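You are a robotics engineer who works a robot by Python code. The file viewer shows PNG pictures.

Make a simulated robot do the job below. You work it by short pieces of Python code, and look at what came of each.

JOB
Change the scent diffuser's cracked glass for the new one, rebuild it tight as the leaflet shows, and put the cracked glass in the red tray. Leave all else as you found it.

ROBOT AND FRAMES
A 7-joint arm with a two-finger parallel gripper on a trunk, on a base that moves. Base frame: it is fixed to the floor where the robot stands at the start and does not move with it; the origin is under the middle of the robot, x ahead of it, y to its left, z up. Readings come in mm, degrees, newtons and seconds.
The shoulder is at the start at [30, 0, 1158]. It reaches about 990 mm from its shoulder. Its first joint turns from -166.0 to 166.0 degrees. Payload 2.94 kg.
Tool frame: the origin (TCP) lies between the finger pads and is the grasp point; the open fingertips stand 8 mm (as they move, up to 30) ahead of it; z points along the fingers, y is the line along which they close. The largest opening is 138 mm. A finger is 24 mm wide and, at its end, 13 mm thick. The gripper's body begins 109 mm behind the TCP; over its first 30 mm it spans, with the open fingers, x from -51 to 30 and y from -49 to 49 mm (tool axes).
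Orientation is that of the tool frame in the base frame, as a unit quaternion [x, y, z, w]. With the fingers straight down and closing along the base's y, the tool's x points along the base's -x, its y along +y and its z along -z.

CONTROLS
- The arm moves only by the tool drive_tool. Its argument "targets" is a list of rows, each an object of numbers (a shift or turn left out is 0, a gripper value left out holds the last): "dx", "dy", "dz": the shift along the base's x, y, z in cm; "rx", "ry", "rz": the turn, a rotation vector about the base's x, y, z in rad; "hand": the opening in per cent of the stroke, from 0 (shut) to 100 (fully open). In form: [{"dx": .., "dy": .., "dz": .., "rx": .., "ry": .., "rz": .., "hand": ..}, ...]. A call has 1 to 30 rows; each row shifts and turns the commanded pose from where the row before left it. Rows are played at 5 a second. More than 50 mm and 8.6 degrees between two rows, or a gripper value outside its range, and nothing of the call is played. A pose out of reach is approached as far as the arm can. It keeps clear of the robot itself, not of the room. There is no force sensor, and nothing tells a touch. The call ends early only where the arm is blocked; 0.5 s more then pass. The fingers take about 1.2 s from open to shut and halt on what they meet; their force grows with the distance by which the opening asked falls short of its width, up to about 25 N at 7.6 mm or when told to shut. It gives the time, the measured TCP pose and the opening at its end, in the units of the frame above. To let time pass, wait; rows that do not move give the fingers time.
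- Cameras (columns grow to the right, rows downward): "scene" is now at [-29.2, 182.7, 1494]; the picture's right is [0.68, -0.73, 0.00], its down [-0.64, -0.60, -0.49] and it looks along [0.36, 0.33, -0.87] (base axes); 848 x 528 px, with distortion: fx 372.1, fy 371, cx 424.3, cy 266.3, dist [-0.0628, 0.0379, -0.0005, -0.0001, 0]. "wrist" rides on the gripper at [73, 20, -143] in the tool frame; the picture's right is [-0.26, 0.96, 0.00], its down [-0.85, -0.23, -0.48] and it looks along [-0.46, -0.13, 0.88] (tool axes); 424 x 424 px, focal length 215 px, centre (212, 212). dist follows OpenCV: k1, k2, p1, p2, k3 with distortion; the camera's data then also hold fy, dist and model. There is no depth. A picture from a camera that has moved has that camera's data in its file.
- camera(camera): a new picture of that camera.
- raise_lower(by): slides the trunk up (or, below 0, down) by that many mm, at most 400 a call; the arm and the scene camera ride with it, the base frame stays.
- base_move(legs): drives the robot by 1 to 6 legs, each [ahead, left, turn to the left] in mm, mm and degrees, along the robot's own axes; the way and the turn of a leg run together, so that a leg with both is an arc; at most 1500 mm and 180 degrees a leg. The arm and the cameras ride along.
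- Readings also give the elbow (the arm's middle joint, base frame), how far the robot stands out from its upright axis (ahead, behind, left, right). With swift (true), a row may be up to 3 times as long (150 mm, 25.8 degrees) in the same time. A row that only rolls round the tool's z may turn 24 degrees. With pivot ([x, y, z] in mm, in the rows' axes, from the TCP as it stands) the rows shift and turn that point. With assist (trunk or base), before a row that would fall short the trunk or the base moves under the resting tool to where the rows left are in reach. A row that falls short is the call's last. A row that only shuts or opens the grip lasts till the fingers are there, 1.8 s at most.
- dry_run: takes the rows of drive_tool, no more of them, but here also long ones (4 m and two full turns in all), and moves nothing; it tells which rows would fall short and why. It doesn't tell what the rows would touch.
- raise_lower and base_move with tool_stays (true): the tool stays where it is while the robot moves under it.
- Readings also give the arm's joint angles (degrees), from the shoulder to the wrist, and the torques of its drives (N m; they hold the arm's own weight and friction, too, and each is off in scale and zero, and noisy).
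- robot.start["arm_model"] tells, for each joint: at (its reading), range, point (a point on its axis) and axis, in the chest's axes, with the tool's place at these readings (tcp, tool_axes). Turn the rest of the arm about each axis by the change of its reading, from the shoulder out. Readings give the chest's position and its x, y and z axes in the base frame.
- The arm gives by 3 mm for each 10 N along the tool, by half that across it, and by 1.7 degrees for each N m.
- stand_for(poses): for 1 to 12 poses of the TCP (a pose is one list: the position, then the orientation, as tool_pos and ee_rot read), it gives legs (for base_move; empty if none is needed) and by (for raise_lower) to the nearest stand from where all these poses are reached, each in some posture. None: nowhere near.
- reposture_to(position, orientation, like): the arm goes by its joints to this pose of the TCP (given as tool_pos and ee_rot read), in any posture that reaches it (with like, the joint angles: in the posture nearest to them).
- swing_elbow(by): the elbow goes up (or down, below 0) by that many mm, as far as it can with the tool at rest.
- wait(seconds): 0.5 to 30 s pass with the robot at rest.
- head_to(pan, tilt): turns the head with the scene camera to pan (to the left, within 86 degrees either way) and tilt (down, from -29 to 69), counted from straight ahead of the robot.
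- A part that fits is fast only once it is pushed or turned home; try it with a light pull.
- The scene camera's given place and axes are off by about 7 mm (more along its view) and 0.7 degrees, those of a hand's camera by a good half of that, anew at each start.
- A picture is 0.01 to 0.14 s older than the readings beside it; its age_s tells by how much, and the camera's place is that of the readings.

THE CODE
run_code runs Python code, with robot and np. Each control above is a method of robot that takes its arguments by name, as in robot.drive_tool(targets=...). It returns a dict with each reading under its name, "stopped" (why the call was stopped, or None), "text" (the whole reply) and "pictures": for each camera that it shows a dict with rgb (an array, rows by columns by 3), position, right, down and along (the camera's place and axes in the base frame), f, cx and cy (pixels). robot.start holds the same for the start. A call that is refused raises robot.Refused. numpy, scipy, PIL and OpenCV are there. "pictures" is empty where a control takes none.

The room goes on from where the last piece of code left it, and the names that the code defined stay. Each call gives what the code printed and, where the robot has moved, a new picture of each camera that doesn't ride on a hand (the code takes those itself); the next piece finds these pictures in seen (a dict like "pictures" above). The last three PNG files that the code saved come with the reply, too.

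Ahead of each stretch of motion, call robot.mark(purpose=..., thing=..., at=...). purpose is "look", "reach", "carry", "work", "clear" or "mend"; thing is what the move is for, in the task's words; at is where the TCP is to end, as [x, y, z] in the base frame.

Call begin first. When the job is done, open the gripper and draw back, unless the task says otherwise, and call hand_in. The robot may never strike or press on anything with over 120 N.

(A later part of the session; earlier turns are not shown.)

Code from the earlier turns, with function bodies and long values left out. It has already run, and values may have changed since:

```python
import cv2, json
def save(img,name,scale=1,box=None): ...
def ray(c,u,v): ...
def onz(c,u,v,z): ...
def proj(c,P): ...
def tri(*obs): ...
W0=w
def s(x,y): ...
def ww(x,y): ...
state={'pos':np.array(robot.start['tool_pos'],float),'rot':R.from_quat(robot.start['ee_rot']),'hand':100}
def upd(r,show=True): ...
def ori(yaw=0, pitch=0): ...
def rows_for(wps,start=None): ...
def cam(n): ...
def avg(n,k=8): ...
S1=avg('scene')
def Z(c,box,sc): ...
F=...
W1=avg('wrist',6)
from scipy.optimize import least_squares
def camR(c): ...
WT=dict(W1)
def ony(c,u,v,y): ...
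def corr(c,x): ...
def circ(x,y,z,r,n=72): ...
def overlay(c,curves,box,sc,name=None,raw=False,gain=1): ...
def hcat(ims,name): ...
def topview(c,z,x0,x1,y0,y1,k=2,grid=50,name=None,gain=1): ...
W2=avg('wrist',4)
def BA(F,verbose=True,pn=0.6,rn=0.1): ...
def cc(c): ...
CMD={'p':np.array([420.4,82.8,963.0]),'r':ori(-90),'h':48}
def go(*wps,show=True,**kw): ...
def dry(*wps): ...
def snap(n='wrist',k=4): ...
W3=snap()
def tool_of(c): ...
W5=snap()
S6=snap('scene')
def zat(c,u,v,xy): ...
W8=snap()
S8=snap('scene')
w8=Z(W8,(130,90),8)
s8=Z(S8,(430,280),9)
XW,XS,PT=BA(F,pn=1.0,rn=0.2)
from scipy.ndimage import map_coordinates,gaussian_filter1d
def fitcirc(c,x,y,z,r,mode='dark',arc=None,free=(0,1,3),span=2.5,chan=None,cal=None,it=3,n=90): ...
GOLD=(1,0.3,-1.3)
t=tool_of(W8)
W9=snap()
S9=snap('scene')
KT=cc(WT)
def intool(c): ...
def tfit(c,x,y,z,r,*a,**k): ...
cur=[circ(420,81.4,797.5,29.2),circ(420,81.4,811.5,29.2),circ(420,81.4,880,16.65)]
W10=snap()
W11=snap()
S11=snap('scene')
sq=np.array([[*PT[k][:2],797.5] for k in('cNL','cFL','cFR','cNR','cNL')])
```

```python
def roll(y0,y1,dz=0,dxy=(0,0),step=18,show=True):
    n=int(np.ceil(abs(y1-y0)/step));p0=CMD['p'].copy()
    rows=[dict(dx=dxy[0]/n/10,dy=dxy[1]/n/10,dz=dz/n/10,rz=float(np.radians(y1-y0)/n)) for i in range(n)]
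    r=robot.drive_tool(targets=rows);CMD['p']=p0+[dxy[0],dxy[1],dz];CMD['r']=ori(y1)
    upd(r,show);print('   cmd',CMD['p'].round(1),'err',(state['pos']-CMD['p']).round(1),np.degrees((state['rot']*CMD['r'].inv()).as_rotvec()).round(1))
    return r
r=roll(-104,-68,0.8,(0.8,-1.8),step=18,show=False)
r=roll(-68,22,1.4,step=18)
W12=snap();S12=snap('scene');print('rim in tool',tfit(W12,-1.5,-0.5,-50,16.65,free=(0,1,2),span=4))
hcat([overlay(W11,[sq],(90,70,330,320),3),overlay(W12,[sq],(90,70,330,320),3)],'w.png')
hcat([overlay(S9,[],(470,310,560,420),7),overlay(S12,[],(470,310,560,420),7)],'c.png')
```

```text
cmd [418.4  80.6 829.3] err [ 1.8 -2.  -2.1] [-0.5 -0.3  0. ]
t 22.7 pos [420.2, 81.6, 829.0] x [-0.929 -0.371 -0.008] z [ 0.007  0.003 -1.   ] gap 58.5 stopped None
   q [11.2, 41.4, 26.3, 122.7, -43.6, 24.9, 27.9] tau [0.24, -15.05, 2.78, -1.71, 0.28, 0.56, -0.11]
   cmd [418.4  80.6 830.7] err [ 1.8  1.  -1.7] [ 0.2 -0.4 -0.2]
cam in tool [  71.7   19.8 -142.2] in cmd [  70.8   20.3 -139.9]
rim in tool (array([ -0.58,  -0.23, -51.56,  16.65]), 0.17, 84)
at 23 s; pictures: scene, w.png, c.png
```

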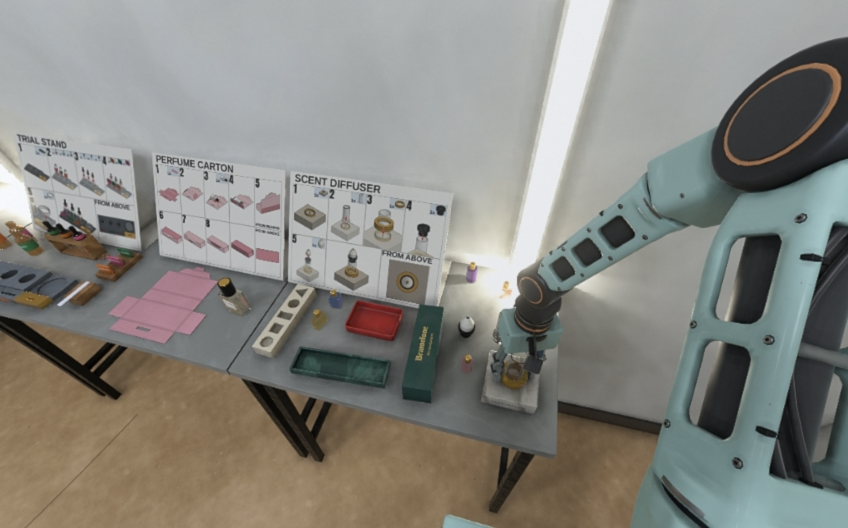

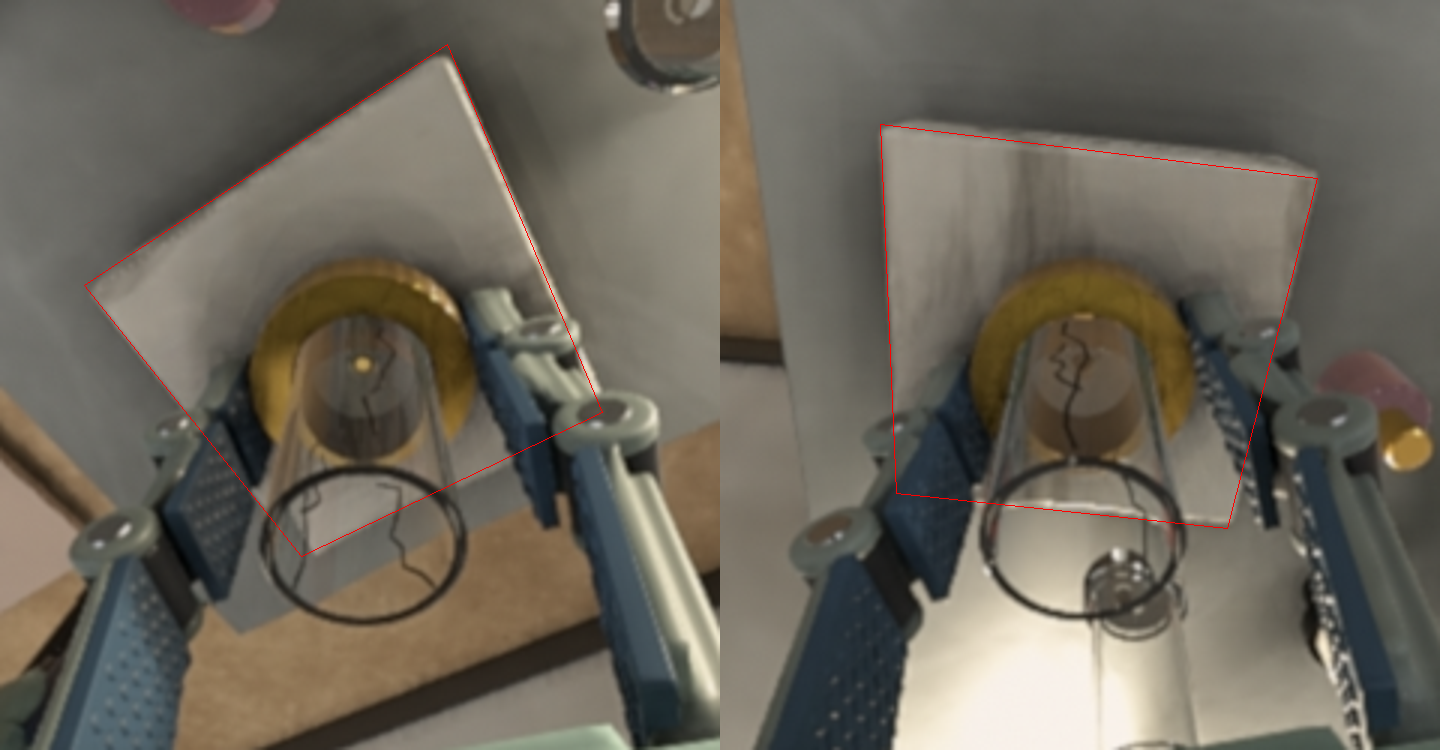

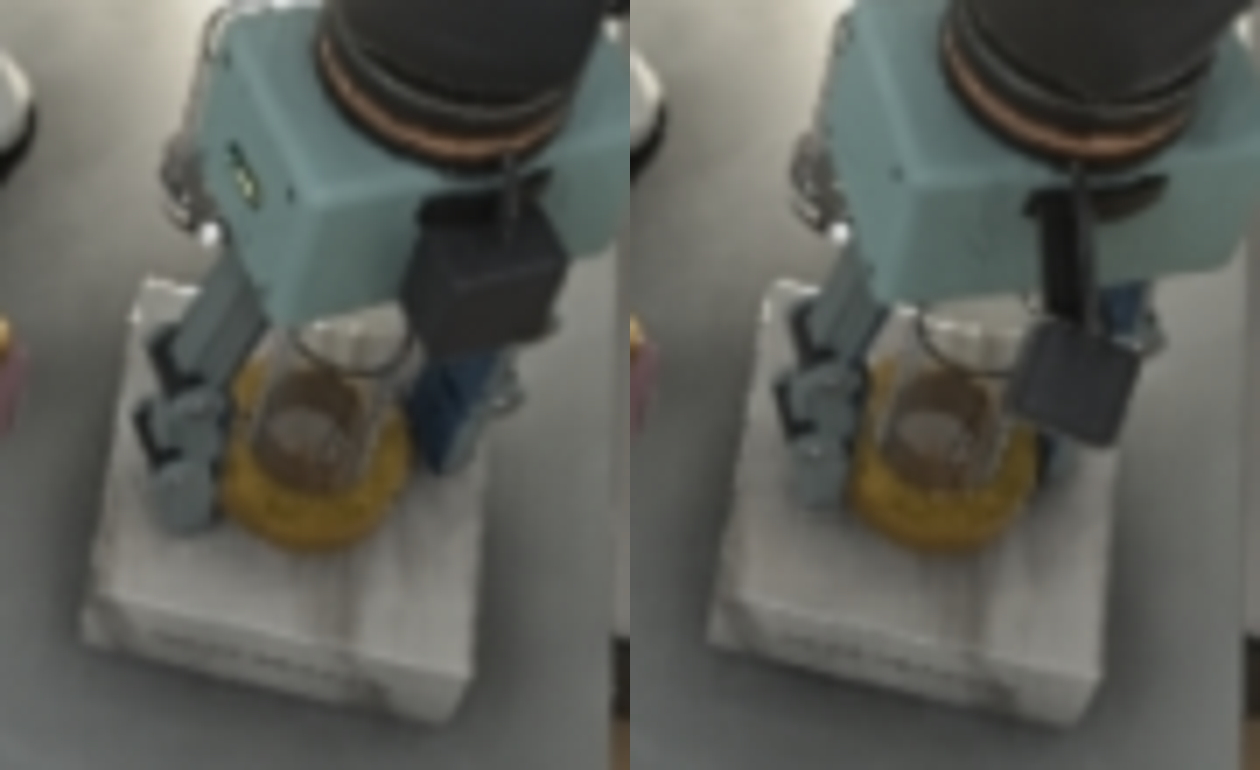

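```python
def shift(a,b,box):
    A=cv2.cvtColor(a['rgb'],cv2.COLOR_RGB2GRAY).astype(np.float32);B=cv2.cvtColor(b['rgb'],cv2.COLOR_RGB2GRAY).astype(np.float32)
    m=np.zeros(A.shape,np.uint8);m[box[1]:box[3],box[0]:box[2]]=1
    w=np.eye(2,3,dtype=np.float32)
    try:
        c,w=cv2.findTransformECC(A[box[1]:box[3],box[0]:box[2]].copy(),B,np.array([[1,0,box[0]],[0,1,box[1]]],np.float32),cv2.MOTION_TRANSLATION,(3,100,1e-5),None,1)
        return (w[:,2]-box[:2]).round(2),round(c,3)
    except Exception as e: return None
for s_ in(S8,S9,S11,S12):
    print('block L',shift(S1,s_,(478,390,495,408)),'block R',shift(S1,s_,(525,398,545,417)),'ref box',shift(S1,s_,(398,385,440,408)),'tab',shift(S1,s_,(540,440,565,465)))
for c in(W10,W11,W12):
    f=tfit(c,-1.5,-0.5,-51,16.65,free=(0,1,2),span=1.5);f2_=tfit(c,*f[0],free=(0,1,2),span=1.5,arc=[(30,330)])
    print(f,f2_)
hcat([overlay(c,[circ(*tfit(c,-1.5,-0.5,-51,16.65,free=(0,1,2),span=1.5)[0])] and [],(165,145,260,285),5,gain=1.3) for c in(W10,W11,W12)],'w.png')
```

```text
block L (array([-0.21,  0.  ]), 0.999) block R (array([-0.11,  0.08]), 0.999) ref box (array([-0.21, -0.02]), 0.996) tab (array([0.03, 0.07]), 0.988)
block L (array([0.06, 0.37]), 0.994) block R (array([-0.18,  0.26]), 0.997) ref box (array([-0.12,  0.06]), 0.998) tab (array([0.13, 0.07]), 0.969)
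block L (array([-0.4 , -0.04]), 0.996) block R (array([-0.14, -0.18]), 0.998) ref box (array([-0.07, -0.08]), 0.997) tab (array([-0.04, -0.14]), 0.982)
block L (array([-0.46,  0.65]), 0.981) block R (array([-0.28,  0.68]), 0.995) ref box (array([-0.23, -0.04]), 0.995) tab (array([-0.02,  0.19]), 0.995)
(array([ -1.52,  -0.49, -51.78,  16.65]), 0.07, 90) (array([ -1.45,  -0.47, -51.84,  16.65]), 0.07, 75)
(array([ -2.1 ,  -0.55, -51.3 ,  16.65]), 0.07, 90) (array([ -1.85,  -0.49, -51.54,  16.65]), 0.08, 75)
(array([ -0.51,  -0.22, -51.64,  16.65]), 0.14, 88) (array([ -0.39,  -0.21, -51.77,  16.65]), 0.15, 75)
at 23 s; pictures: w.png
```

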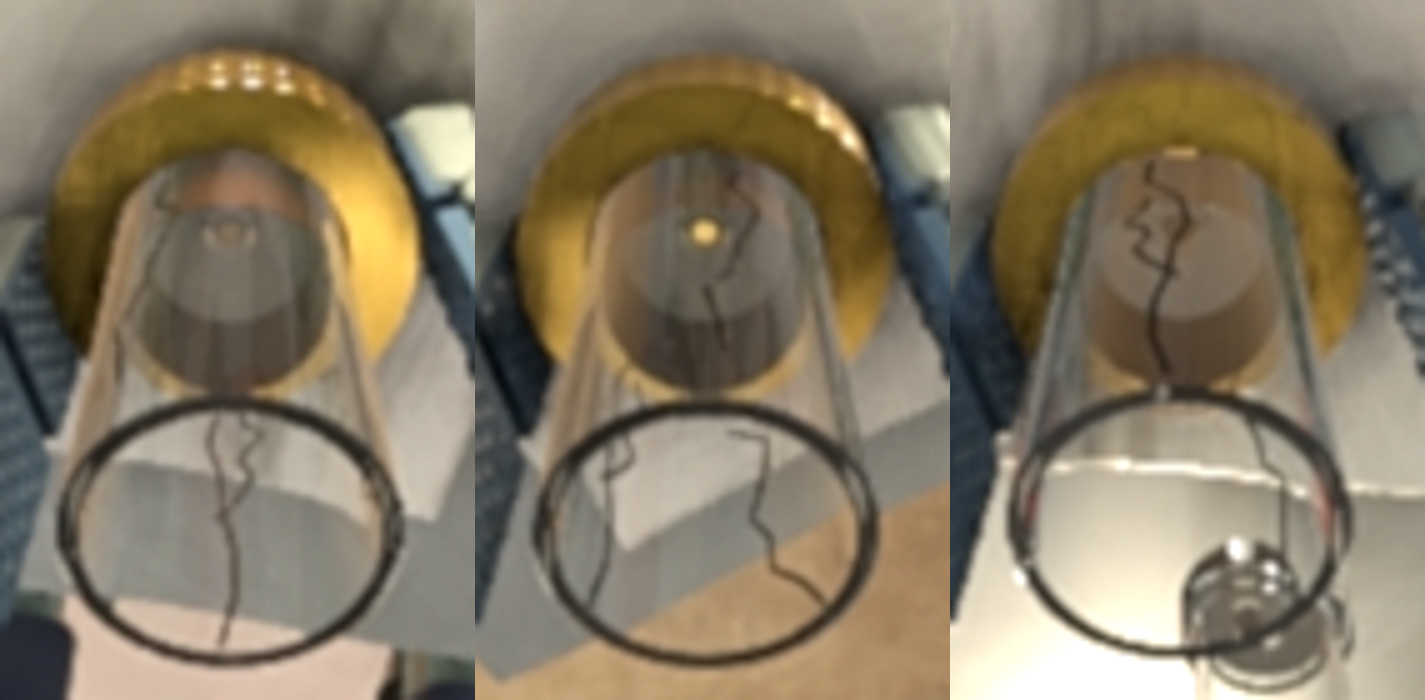

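```python
r=roll(22,178,2.5,(0.6,0),step=18)
W13=snap();S13=snap('scene');print('rim in tool',tfit(W13,-1.5,-0.5,-49,16.65,free=(0,1,2),span=3))
print('block L',shift(S1,S13,(478,390,495,408)),'block R',shift(S1,S13,(525,398,545,417)),'ref box',shift(S1,S13,(398,385,440,408)))
hcat([overlay(c,[],(165,145,260,285),5,gain=1.3) for c in(W10,W12,W13)],'w.png')
hcat([overlay(S9,[],(470,310,560,420),7),overlay(S13,[],(470,310,560,420),7)],'c.png')
print(state['last']['text'])
```

```text
t 24.8 pos [420.8, 78.9, 829.7] x [ 0.999 -0.034 -0.006] z [-0.006 -0.004 -1.   ] gap 58.5 stopped None
   q [33.0, 55.5, 53.8, 122.1, -71.3, 44.8, -108.5] tau [-1.02, -15.85, 9.8, -2.35, 0.16, -0.66, -0.09]
   cmd [419.   80.6 833.2] err [ 1.8 -1.7 -3.5] [-0.2  0.3  0.1]
cam in tool [  73.    18.6 -142.2] in cmd [  75.7   19.6 -138.3]
rim in tool (array([ -1.31,  -0.16, -50.28,  16.65]), 0.1, 86)
block L (array([1.34, 0.26]), 0.992) block R (array([ 1.59, -1.76]), 0.988) ref box (array([-0.28, -0.21]), 0.996)
t: 24.8
tool_pos: [420.8, 78.9, 829.7]
ee_rot: [1.0, -0.017, -0.003, 0.002]
finger_gap: 58.5
joint angles: [33.0, 55.5, 53.8, 122.1, -71.3, 44.8, -108.5]
joint torques: [-1.02, -15.85, 9.8, -2.35, 0.16, -0.66, -0.09]
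elbow: [302.7, -145.0, 1345.2]
joints allow a turn about the tool's z of: [360.0, -60.0]
trunk travel left (down, up): [-378.0, 76.0]
robot x, y, heading: [3.1, 2.8, -0.1]
stands out: [518.0, 283.0, 283.0, 283.0]
chest position: [0.6, -0.6, 1157.5]
chest axes: [[1.0, 0.0, -0.0006], [0.0, 1.0, 0.0001], [0.0006, -0.0001, 1.0]]
head pan, tilt: [15.1, 45.0]
at 25 s; pictures: scene, w.png, c.png
```

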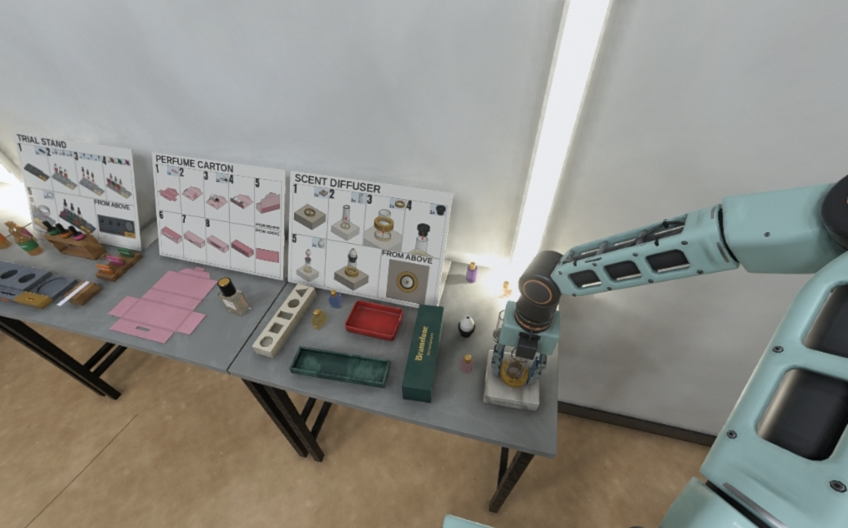

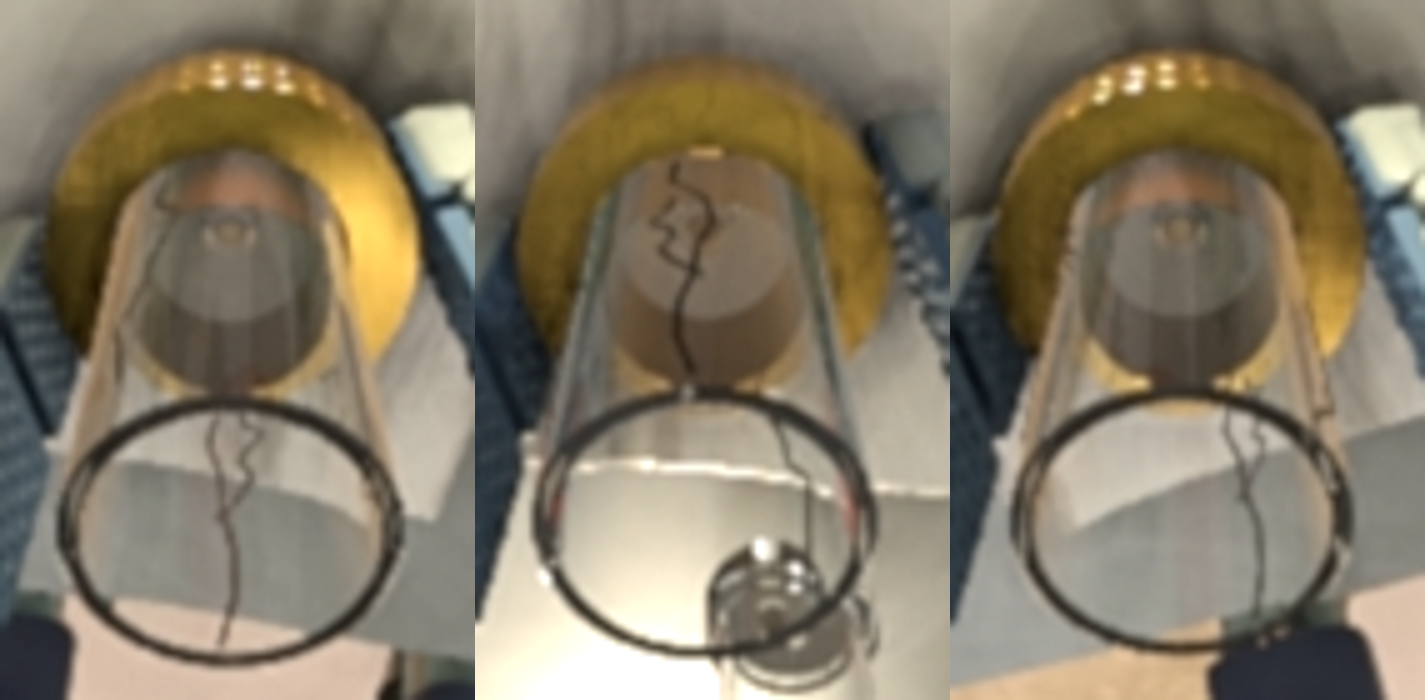

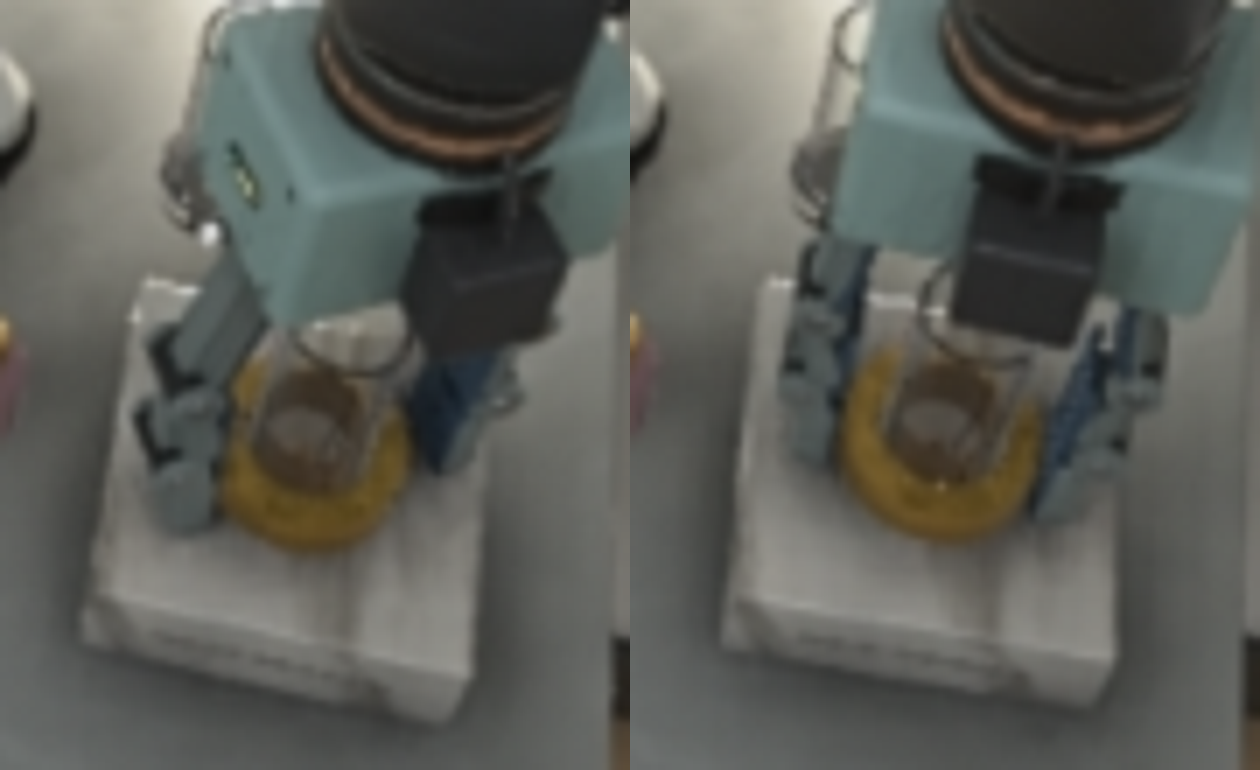

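```python
def base_pose(c,ref=None):
    return shift(S1,c,(478,390,495,408)),shift(S1,c,(525,398,545,417)),shift(S1,c,(398,385,440,408))
r=go(dict(p=CMD['p']+[0,0,-1.5]),show=False)
r=roll(178,228,0.2,step=17)
W14=snap();S14=snap('scene');print('rim in tool',tfit(W14,-1.5,-0.5,-49,16.65,free=(0,1,2),span=3))
print(base_pose(S14))
hcat([overlay(c,[],(165,145,260,285),5,gain=1.3) for c in(W10,W13,W14)],'w.png')
hcat([overlay(S13,[],(470,310,560,420),7),overlay(S14,[],(470,310,560,420),7)],'c.png')
print(state['last']['text'])
```

```text
t 26.3 pos [421.0, 79.3, 830.4] x [ 0.668  0.744 -0.011] z [-0.004 -0.011 -1.   ] gap 58.5 stopped None
   q [36.1, 59.7, 58.5, 122.1, -75.7, 49.9, -156.2] tau [-1.26, -14.73, 9.65, -1.21, 0.44, -0.63, -0.06]
   cmd [419.   80.6 831.9] err [ 2.  -1.3 -1.5] [-0.6  0.2  0.1]
cam in tool [  72.5   18.  -141.9] in cmd [  74.4   19.7 -139.7]
rim in tool (array([ -1.65,  -0.34, -49.98,  16.65]), 0.01, 90)
((array([1.11, 0.55]), 0.986), (array([ 1.48, -2.32]), 0.991), (array([-0.3 , -0.11]), 0.995))
t: 26.3
tool_pos: [421.0, 79.3, 830.4]
ee_rot: [0.913, 0.407, -0.004, 0.004]
finger_gap: 58.5
joint angles: [36.1, 59.7, 58.5, 122.1, -75.7, 49.9, -156.2]
joint torques: [-1.26, -14.73, 9.65, -1.21, 0.44, -0.63, -0.06]
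elbow: [304.9, -166.9, 1322.7]
joints allow a turn about the tool's z of: [360.0, -20.0]
trunk travel left (down, up): [-378.0, 76.0]
robot x, y, heading: [3.1, 2.8, -0.1]
stands out: [508.0, 283.0, 283.0, 283.0]
chest position: [0.8, -0.6, 1157.9]
chest axes: [[1.0, 0.0, -0.0008], [0.0, 1.0, 0.0001], [0.0008, -0.0001, 1.0]]
head pan, tilt: [15.1, 45.0]
at 26 s; pictures: scene, w.png, c.png
```

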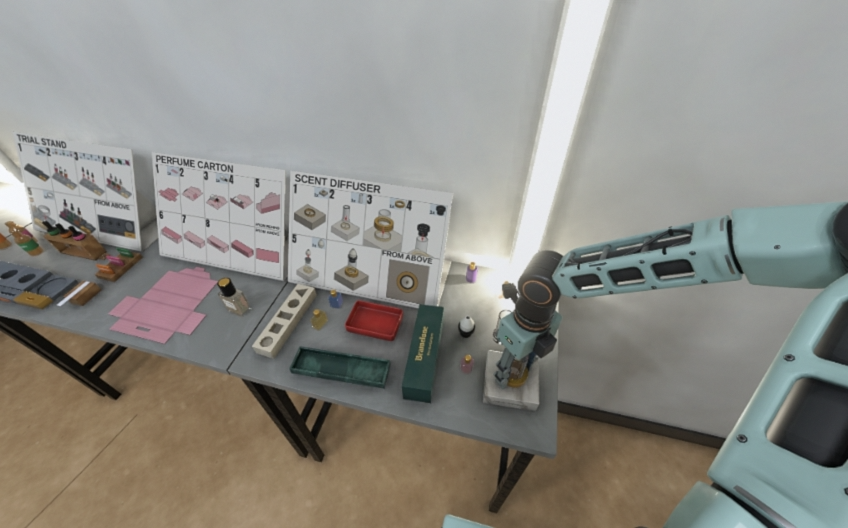

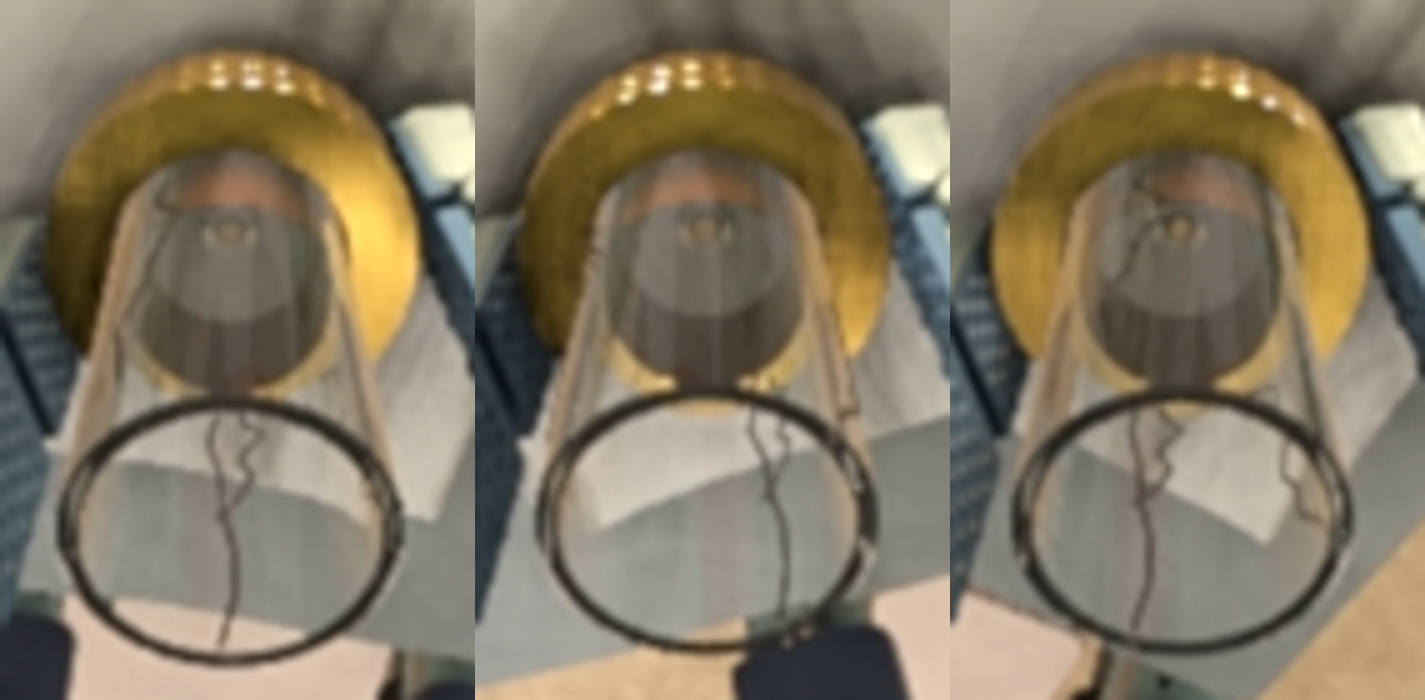

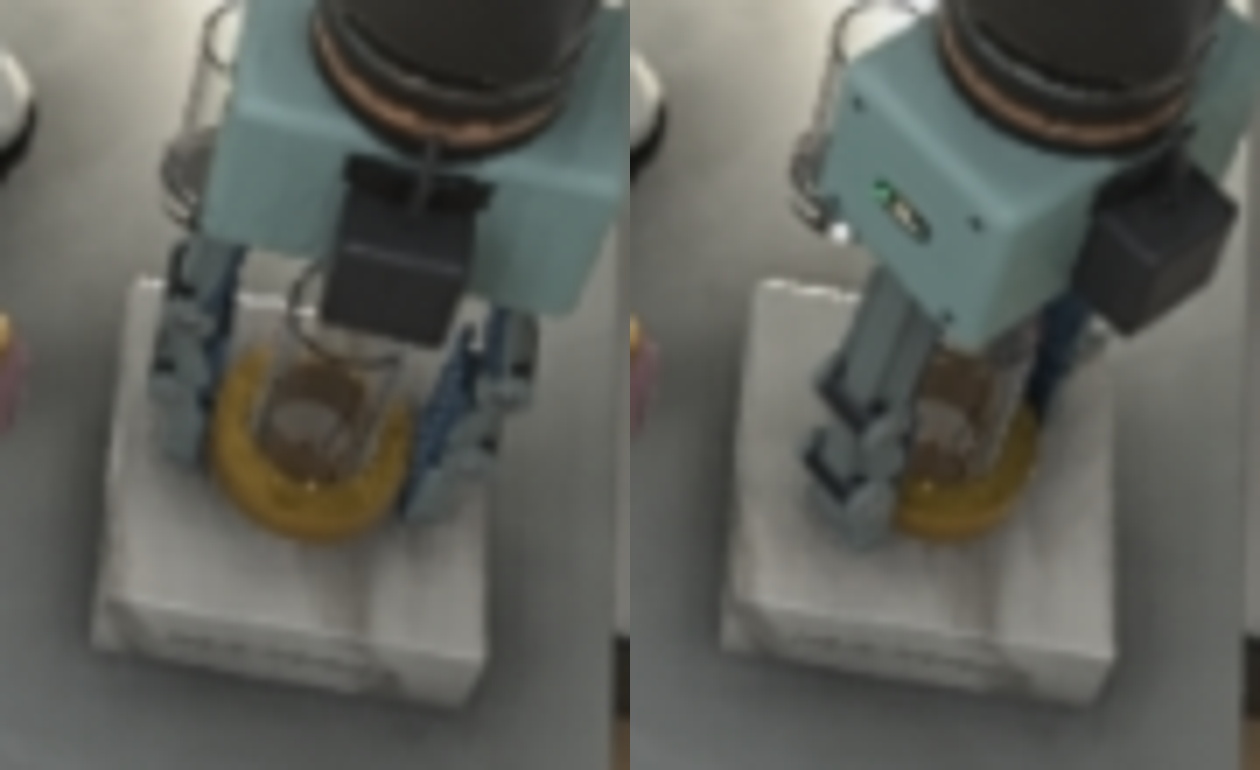

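```python
r=go(dict(p=CMD['p']+[0,0,2.5]),dict(n=1))
W15=snap();S15=snap('scene');print('rim in tool',tfit(W15,-1.5,-0.5,-49,16.65,free=(0,1,2),span=3))
print(base_pose(S15))
```

```text
t 26.8 pos [419.6, 82.8, 830.5] x [ 0.669  0.743 -0.011] z [-0.004 -0.011 -1.   ] gap 58.5 stopped None
   q [36.1, 59.6, 58.5, 122.2, -75.6, 49.8, -156.0] tau [-0.17, -15.45, 9.57, -2.11, 0.37, -0.19, -0.07]
   cmd [419.   80.6 834.4] err [ 0.6  2.2 -3.9] [-0.6  0.2  0. ]
cam in tool [  72.2   20.6 -141.6] in cmd [  75.8   19.  -137. ]
rim in tool (array([ -1.55,  -0.35, -50.03,  16.65]), 0.14, 89)
((array([0.93, 0.73]), 0.986), (array([ 1.26, -2.19]), 0.989), (array([-0.24, -0.11]), 0.995))
at 27 s; pictures: scene
```

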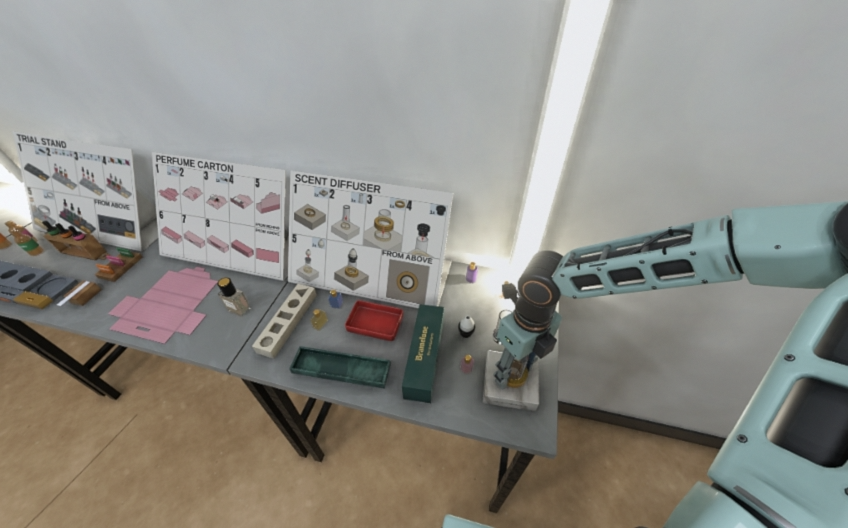

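```python
for b in((10,10,120,100),(300,10,400,100),(170,215,260,280),(20,150,100,230)): print(b,shift(W14,W15,b))
hcat([overlay(c,[],(0,0,424,330),1.6,gain=1.2) for c in(W14,W15)],'w.png')
```

```text
(10, 10, 120, 100) (array([ 1.24, -0.56]), 0.999)
(300, 10, 400, 100) (array([ 1.76, -0.53]), 0.999)
(170, 215, 260, 280) (array([-0.05, -0.07]), 0.997)
(20, 150, 100, 230) (array([ 0.66, -0.35]), 0.998)
at 27 s; pictures: w.png
```

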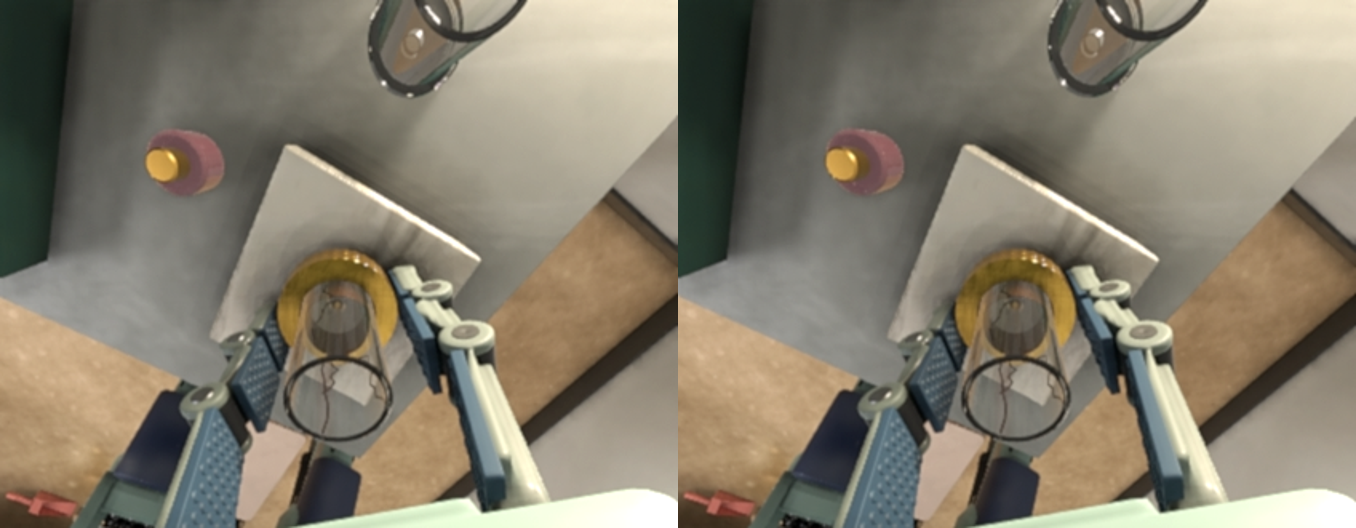

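```python
robot.mark(purpose='reach',thing="diffuser's gold ring",at=[420,81,829])
r=go(dict(p=CMD['p']+[0,0,-4.5]),dict(h=53),show=False)
r=roll(228,-132,0,step=23)
W16=snap();S16=snap('scene');print('rim in tool',tfit(W16,-1.5,-0.5,-51,16.65,free=(0,1,2),span=4))
print(base_pose(S16))
hcat([overlay(c,[],(145,125,280,300),4,gain=1.3) for c in(W10,W16)],'w.png')
print(state['last']['text'])
```

```text
t 31.4 pos [419.9, 81.1, 830.3] x [ 0.672  0.741 -0.005] z [-0.002 -0.005 -1.   ] gap 72.8 stopped None
   q [-17.3, 38.2, -6.1, 122.2, 10.5, 20.3, 134.8] tau [0.08, -14.24, -0.21, -3.07, 0.16, 0.03, -0.15]
   cmd [419.   80.6 829.9] err [0.9 0.5 0.4] [-0.3  0.1 -0.2]
cam in tool [  72.9   19.4 -142.3] in cmd [  74.5   19.7 -142.4]
rim in tool (array([ -1.52,   0.9 , -49.39,  16.65]), 0.01, 89)
((array([0.68, 0.92]), 0.968), (array([ 1.15, -2.16]), 0.988), (array([ 0.05, -0.  ]), 0.999))
t: 31.4
tool_pos: [419.9, 81.1, 830.3]
ee_rot: [0.914, 0.405, -0.002, 0.002]
finger_gap: 72.8
joint angles: [-17.3, 38.2, -6.1, 122.2, 10.5, 20.3, 134.8]
joint torques: [0.08, -14.24, -0.21, -3.07, 0.16, 0.03, -0.15]
elbow: [268.3, 67.8, 1421.0]
joints allow a turn about the tool's z of: [90.0, -360.0]
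trunk travel left (down, up): [-378.0, 76.0]
robot x, y, heading: [3.1, 2.8, -0.1]
stands out: [507.0, 283.0, 283.0, 283.0]
chest position: [0.6, -0.1, 1157.6]
chest axes: [[1.0, 0.0, 0.0], [0.0, 1.0, 0.0001], [0.0, -0.0001, 1.0]]
head pan, tilt: [15.1, 45.0]
at 31 s; pictures: scene, w.png
```

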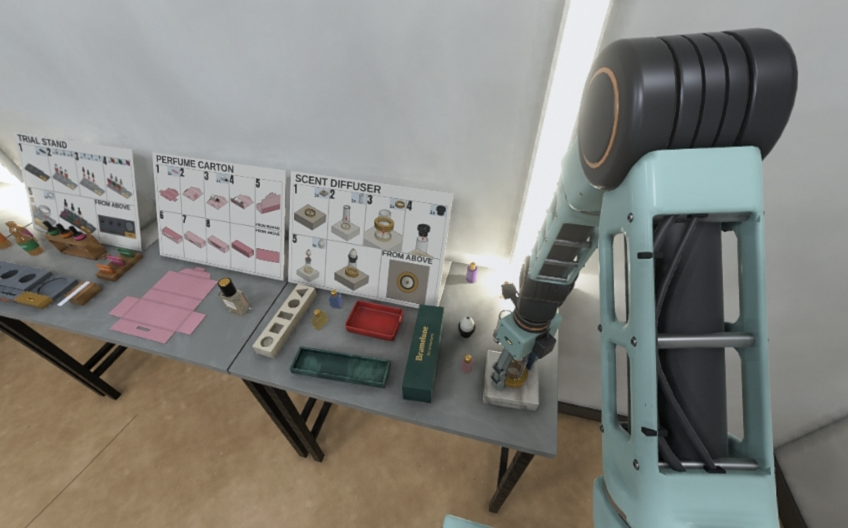

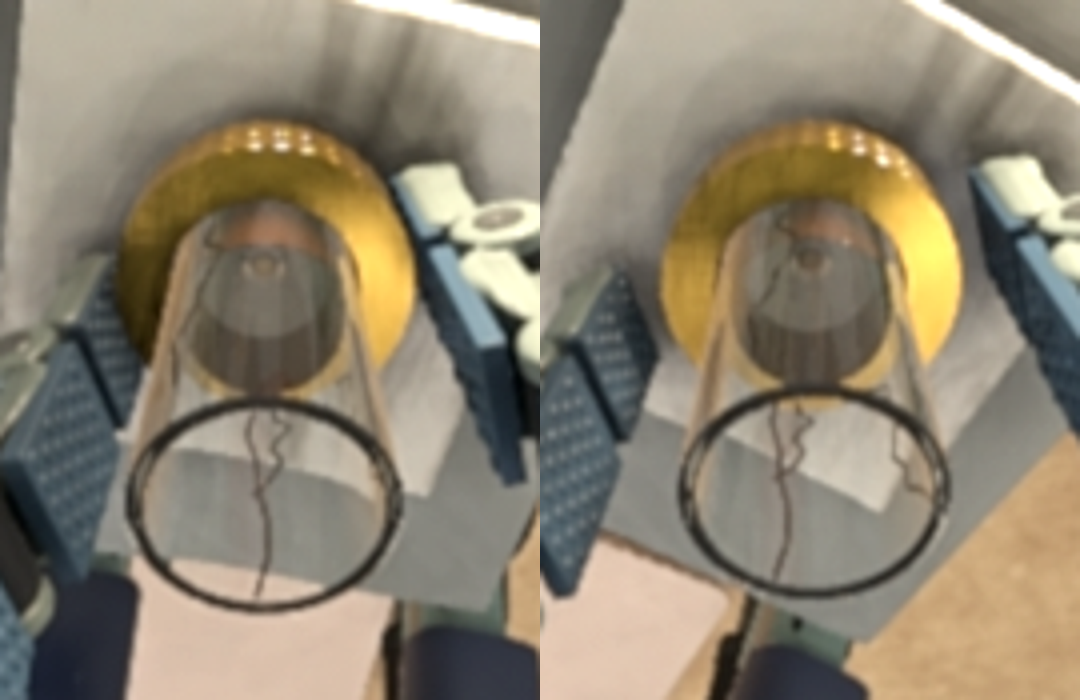

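```python
r=go(dict(p=CMD['p']+[0.5,-0.6,0],h=46),dict(h=30),show=False)
W17=snap();print('rim in tool',tfit(W17,-1.5,-0.5,-49.5,16.65,free=(0,1,2),span=3))
robot.mark(purpose='work',thing="diffuser's gold ring",at=[420,81,833])
r=roll(-132,66,1.3,step=20)
W18=snap();print('rim in tool',tfit(W18,-1.5,-0.5,-48.5,16.65,free=(0,1,2),span=3))
r=go(dict(p=CMD['p']+[0,0,3.0]),dict(n=1))
W19=snap();S19=snap('scene');print('rim in tool',tfit(W19,-1.5,-0.5,-47,16.65,free=(0,1,2),span=4))
print(base_pose(S19))
hcat([overlay(c,[],(165,145,260,285),5,gain=1.3) for c in(W17,W18,W19)],'w.png')
```

```text
cam in tool [  72.2   18.4 -142. ] in cmd [  75.7   18.3 -142.7]
rim in tool (array([ -1.61,  -0.64, -49.55,  16.65]), 0.14, 90)
t 35.0 pos [420.6, 82.4, 832.1] x [-0.397 -0.918 -0.01 ] z [ 0.003  0.009 -1.   ] gap 58.3 stopped None
   q [20.5, 45.0, 37.4, 122.5, -55.4, 30.7, -7.6] tau [1.28, -14.29, 2.95, -0.82, 0.19, 1.32, -0.16]
   cmd [419.5  80.  831.2] err [1.1 2.4 0.9] [ 0.5 -0.2  0.6]
cam in tool [  72.7   18.2 -140.3] in cmd [  71.7   17.4 -140.5]
rim in tool (array([ -1.97,  -0.52, -48.46,  16.65]), 0.15, 90)
t 35.6 pos [419.6, 79.6, 831.9] x [-0.4   -0.917 -0.005] z [-0.002  0.006 -1.   ] gap 58.3 stopped None
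   q [20.7, 45.0, 37.5, 122.4, -54.9, 31.3, -8.0] tau [-0.26, -17.5, 5.03, -4.21, 0.13, 0.19, -0.02]
   cmd [419.5  80.  834.2] err [ 0.1 -0.4 -2.3] [0.4 0.1 0.4]
cam in tool [  70.9   19.1 -141.9] in cmd [  72.    17.7 -139.3]
rim in tool (array([ -1.64,  -0.07, -48.37,  16.65]), 0.17, 86)
((array([1.82, 1.95]), 0.979), (array([ 2.31, -1.52]), 0.975), (array([-0.16, -0.16]), 0.996))
at 36 s; pictures: scene, w.png
```

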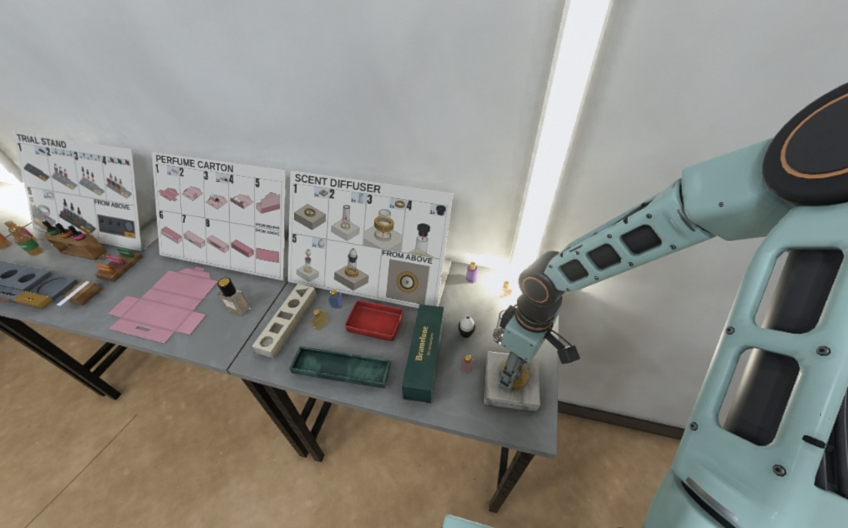

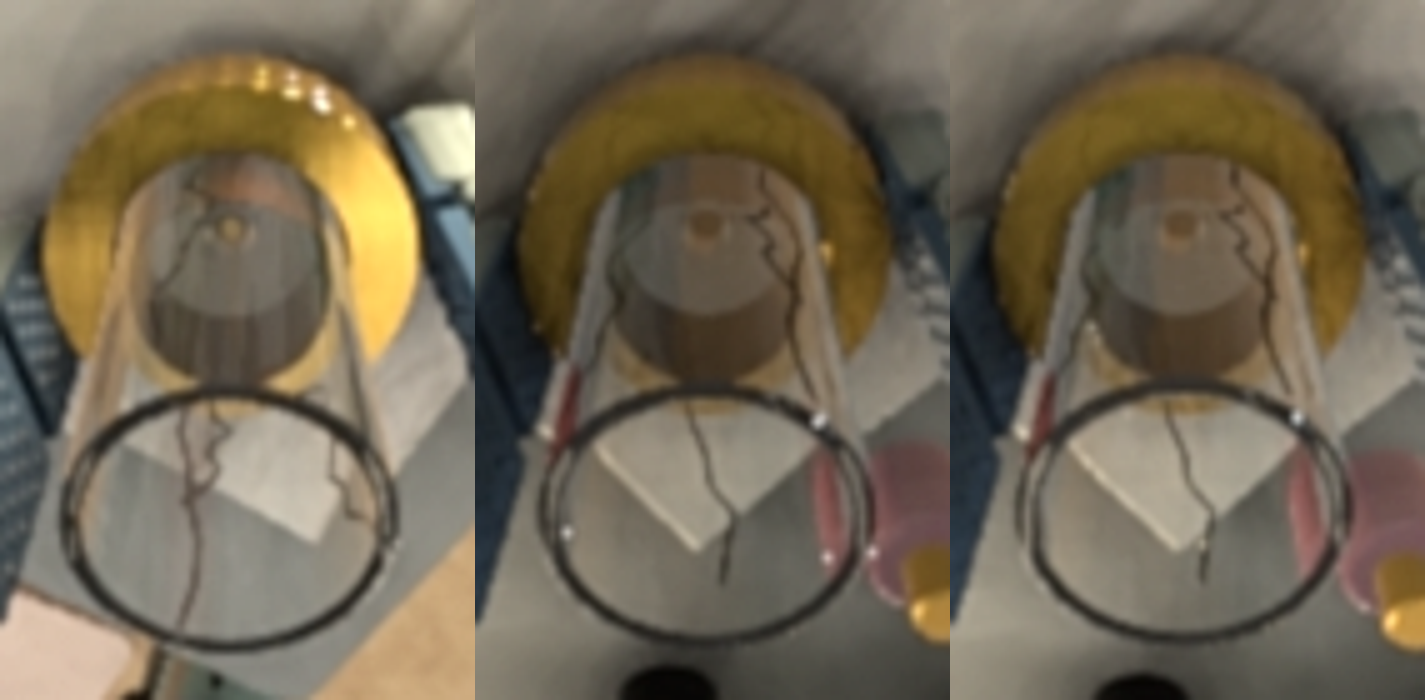

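```python
r=go(dict(p=CMD['p']+[0,0,-1.8]),show=False)
r=roll(66,234,0.9,step=21)
W20=snap();print('rim in tool',tfit(W20,-1.5,-0.5,-47.5,16.65,free=(0,1,2),span=3))
r=go(dict(p=CMD['p']+[0,0,2.8]),dict(n=1))
W21=snap();S21=snap('scene');print('rim in tool',tfit(W21,-1.5,-0.5,-46,16.65,free=(0,1,2),span=4))
print(base_pose(S21))
hcat([overlay(c,[],(165,145,260,285),5,gain=1.3) for c in(W17,W20,W21)],'w.png')
```

```text
t 38.0 pos [419.7, 78.9, 832.1] x [ 0.589  0.808 -0.002] z [ 0.005 -0.006 -1.   ] gap 58.3 stopped None
   q [37.4, 60.5, 59.9, 122.7, -77.0, 51.0, -161.5] tau [-0.54, -14.06, 8.51, -2.47, -0.02, -0.78, -0.1]
   cmd [419.5  80.  833.3] err [ 0.2 -1.1 -1.2] [-0.4 -0.3 -0.1]
cam in tool [  73.8   19.8 -144.5] in cmd [  73.3   19.6 -143.3]
rim in tool (array([ -1.79,  -0.12, -47.67,  16.65]), 0.15, 90)
t 38.8 pos [419.6, 80.3, 831.9] x [ 0.591  0.806 -0.004] z [ 0.    -0.004 -1.   ] gap 58.3 stopped None
   q [37.4, 60.5, 60.0, 122.5, -76.6, 51.1, -161.6] tau [-0.38, -15.06, 9.81, -3.22, -0.2, -0.78, -0.14]
   cmd [419.5  80.  836.1] err [ 0.1  0.3 -4.2] [-0.3 -0.  -0.3]
cam in tool [  73.8   20.2 -143.4] in cmd [  74.5   20.  -139. ]
rim in tool (array([ -1.72,  -0.18, -47.66,  16.65]), 0.01, 88)
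((array([2.28, 1.7 ]), 0.987), (array([ 2.55, -2.04]), 0.986), (array([-0.19, -0.11]), 0.995))
at 39 s; pictures: scene, w.png
```

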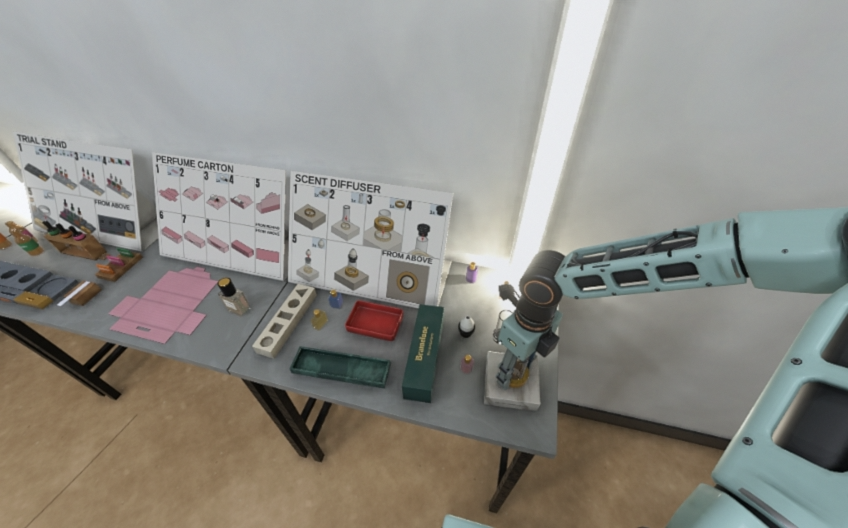

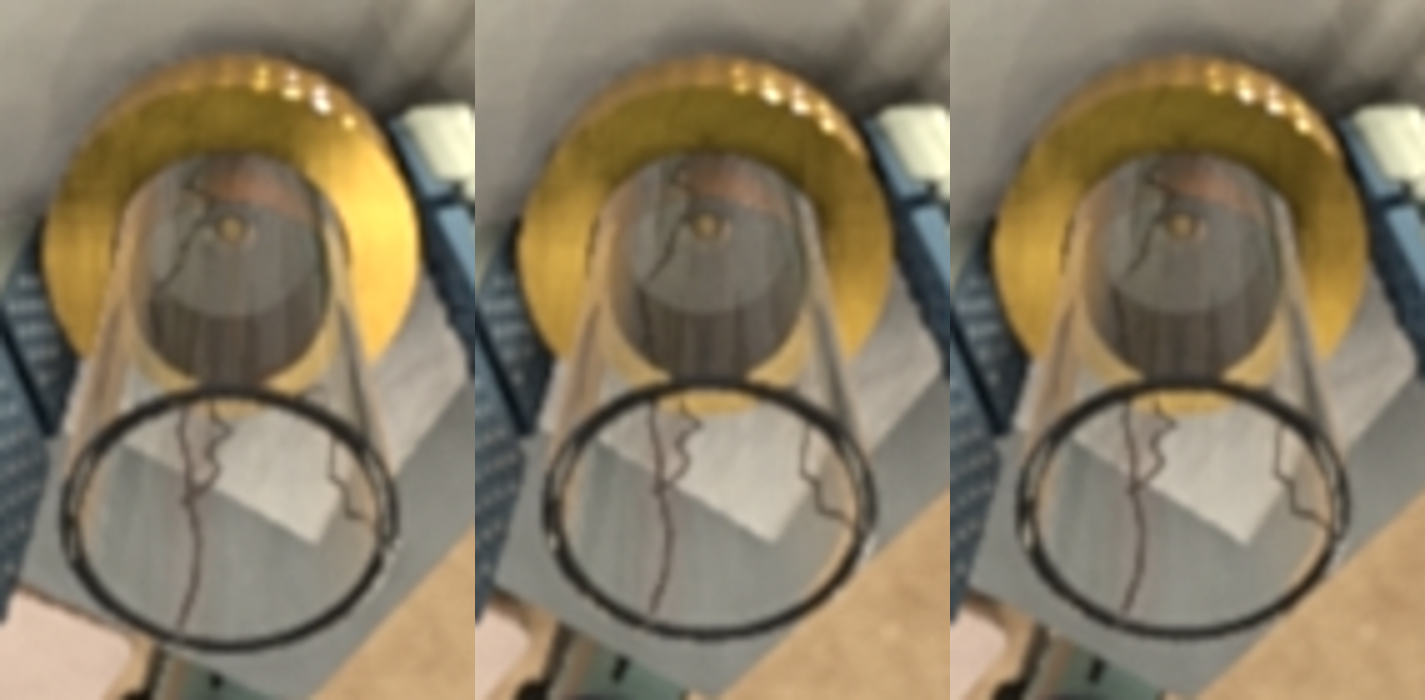

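```python
robot.mark(purpose='reach',thing="diffuser's gold ring",at=[420,80,832])
r=go(dict(p=CMD['p']+[0,0,-4.6]),dict(h=53),show=False)
r=roll(234,-132,0,(-0.5,-0.5),step=23)
W22=snap();S22=snap('scene');print('rim in tool',tfit(W22,-1.5,-0.5,-48,16.65,free=(0,1,2),span=4))
print(base_pose(S22))
hcat([overlay(c,[],(145,125,280,300),4,gain=1.3) for c in(W16,W22)],'w.png')
hcat([overlay(S9,[],(470,330,560,420),7),overlay(S22,[],(470,330,560,420),7)],'c.png')
```

```text
t 43.2 pos [420.8, 80.9, 831.3] x [ 0.678  0.735 -0.003] z [-0.    -0.004 -1.   ] gap 72.6 stopped None
   q [-16.0, 38.1, -5.0, 122.3, 8.5, 19.9, 136.7] tau [-0.05, -14.86, -0.02, -2.99, 0.12, -0.02, -0.14]
   cmd [419.   79.5 831.5] err [ 1.8  1.4 -0.2] [-0.3  0.  -0.7]
cam in tool [  71.8   19.6 -142.4] in cmd [  74.3   20.5 -142. ]
rim in tool (array([ -2.56,   0.12, -49.08,  16.65]), 0.01, 90)
((array([2.07, 1.82]), 0.979), (array([ 2.22, -2.05]), 0.983), (array([0.12, 0.15]), 0.998))
at 43 s; pictures: scene, w.png, c.png
```

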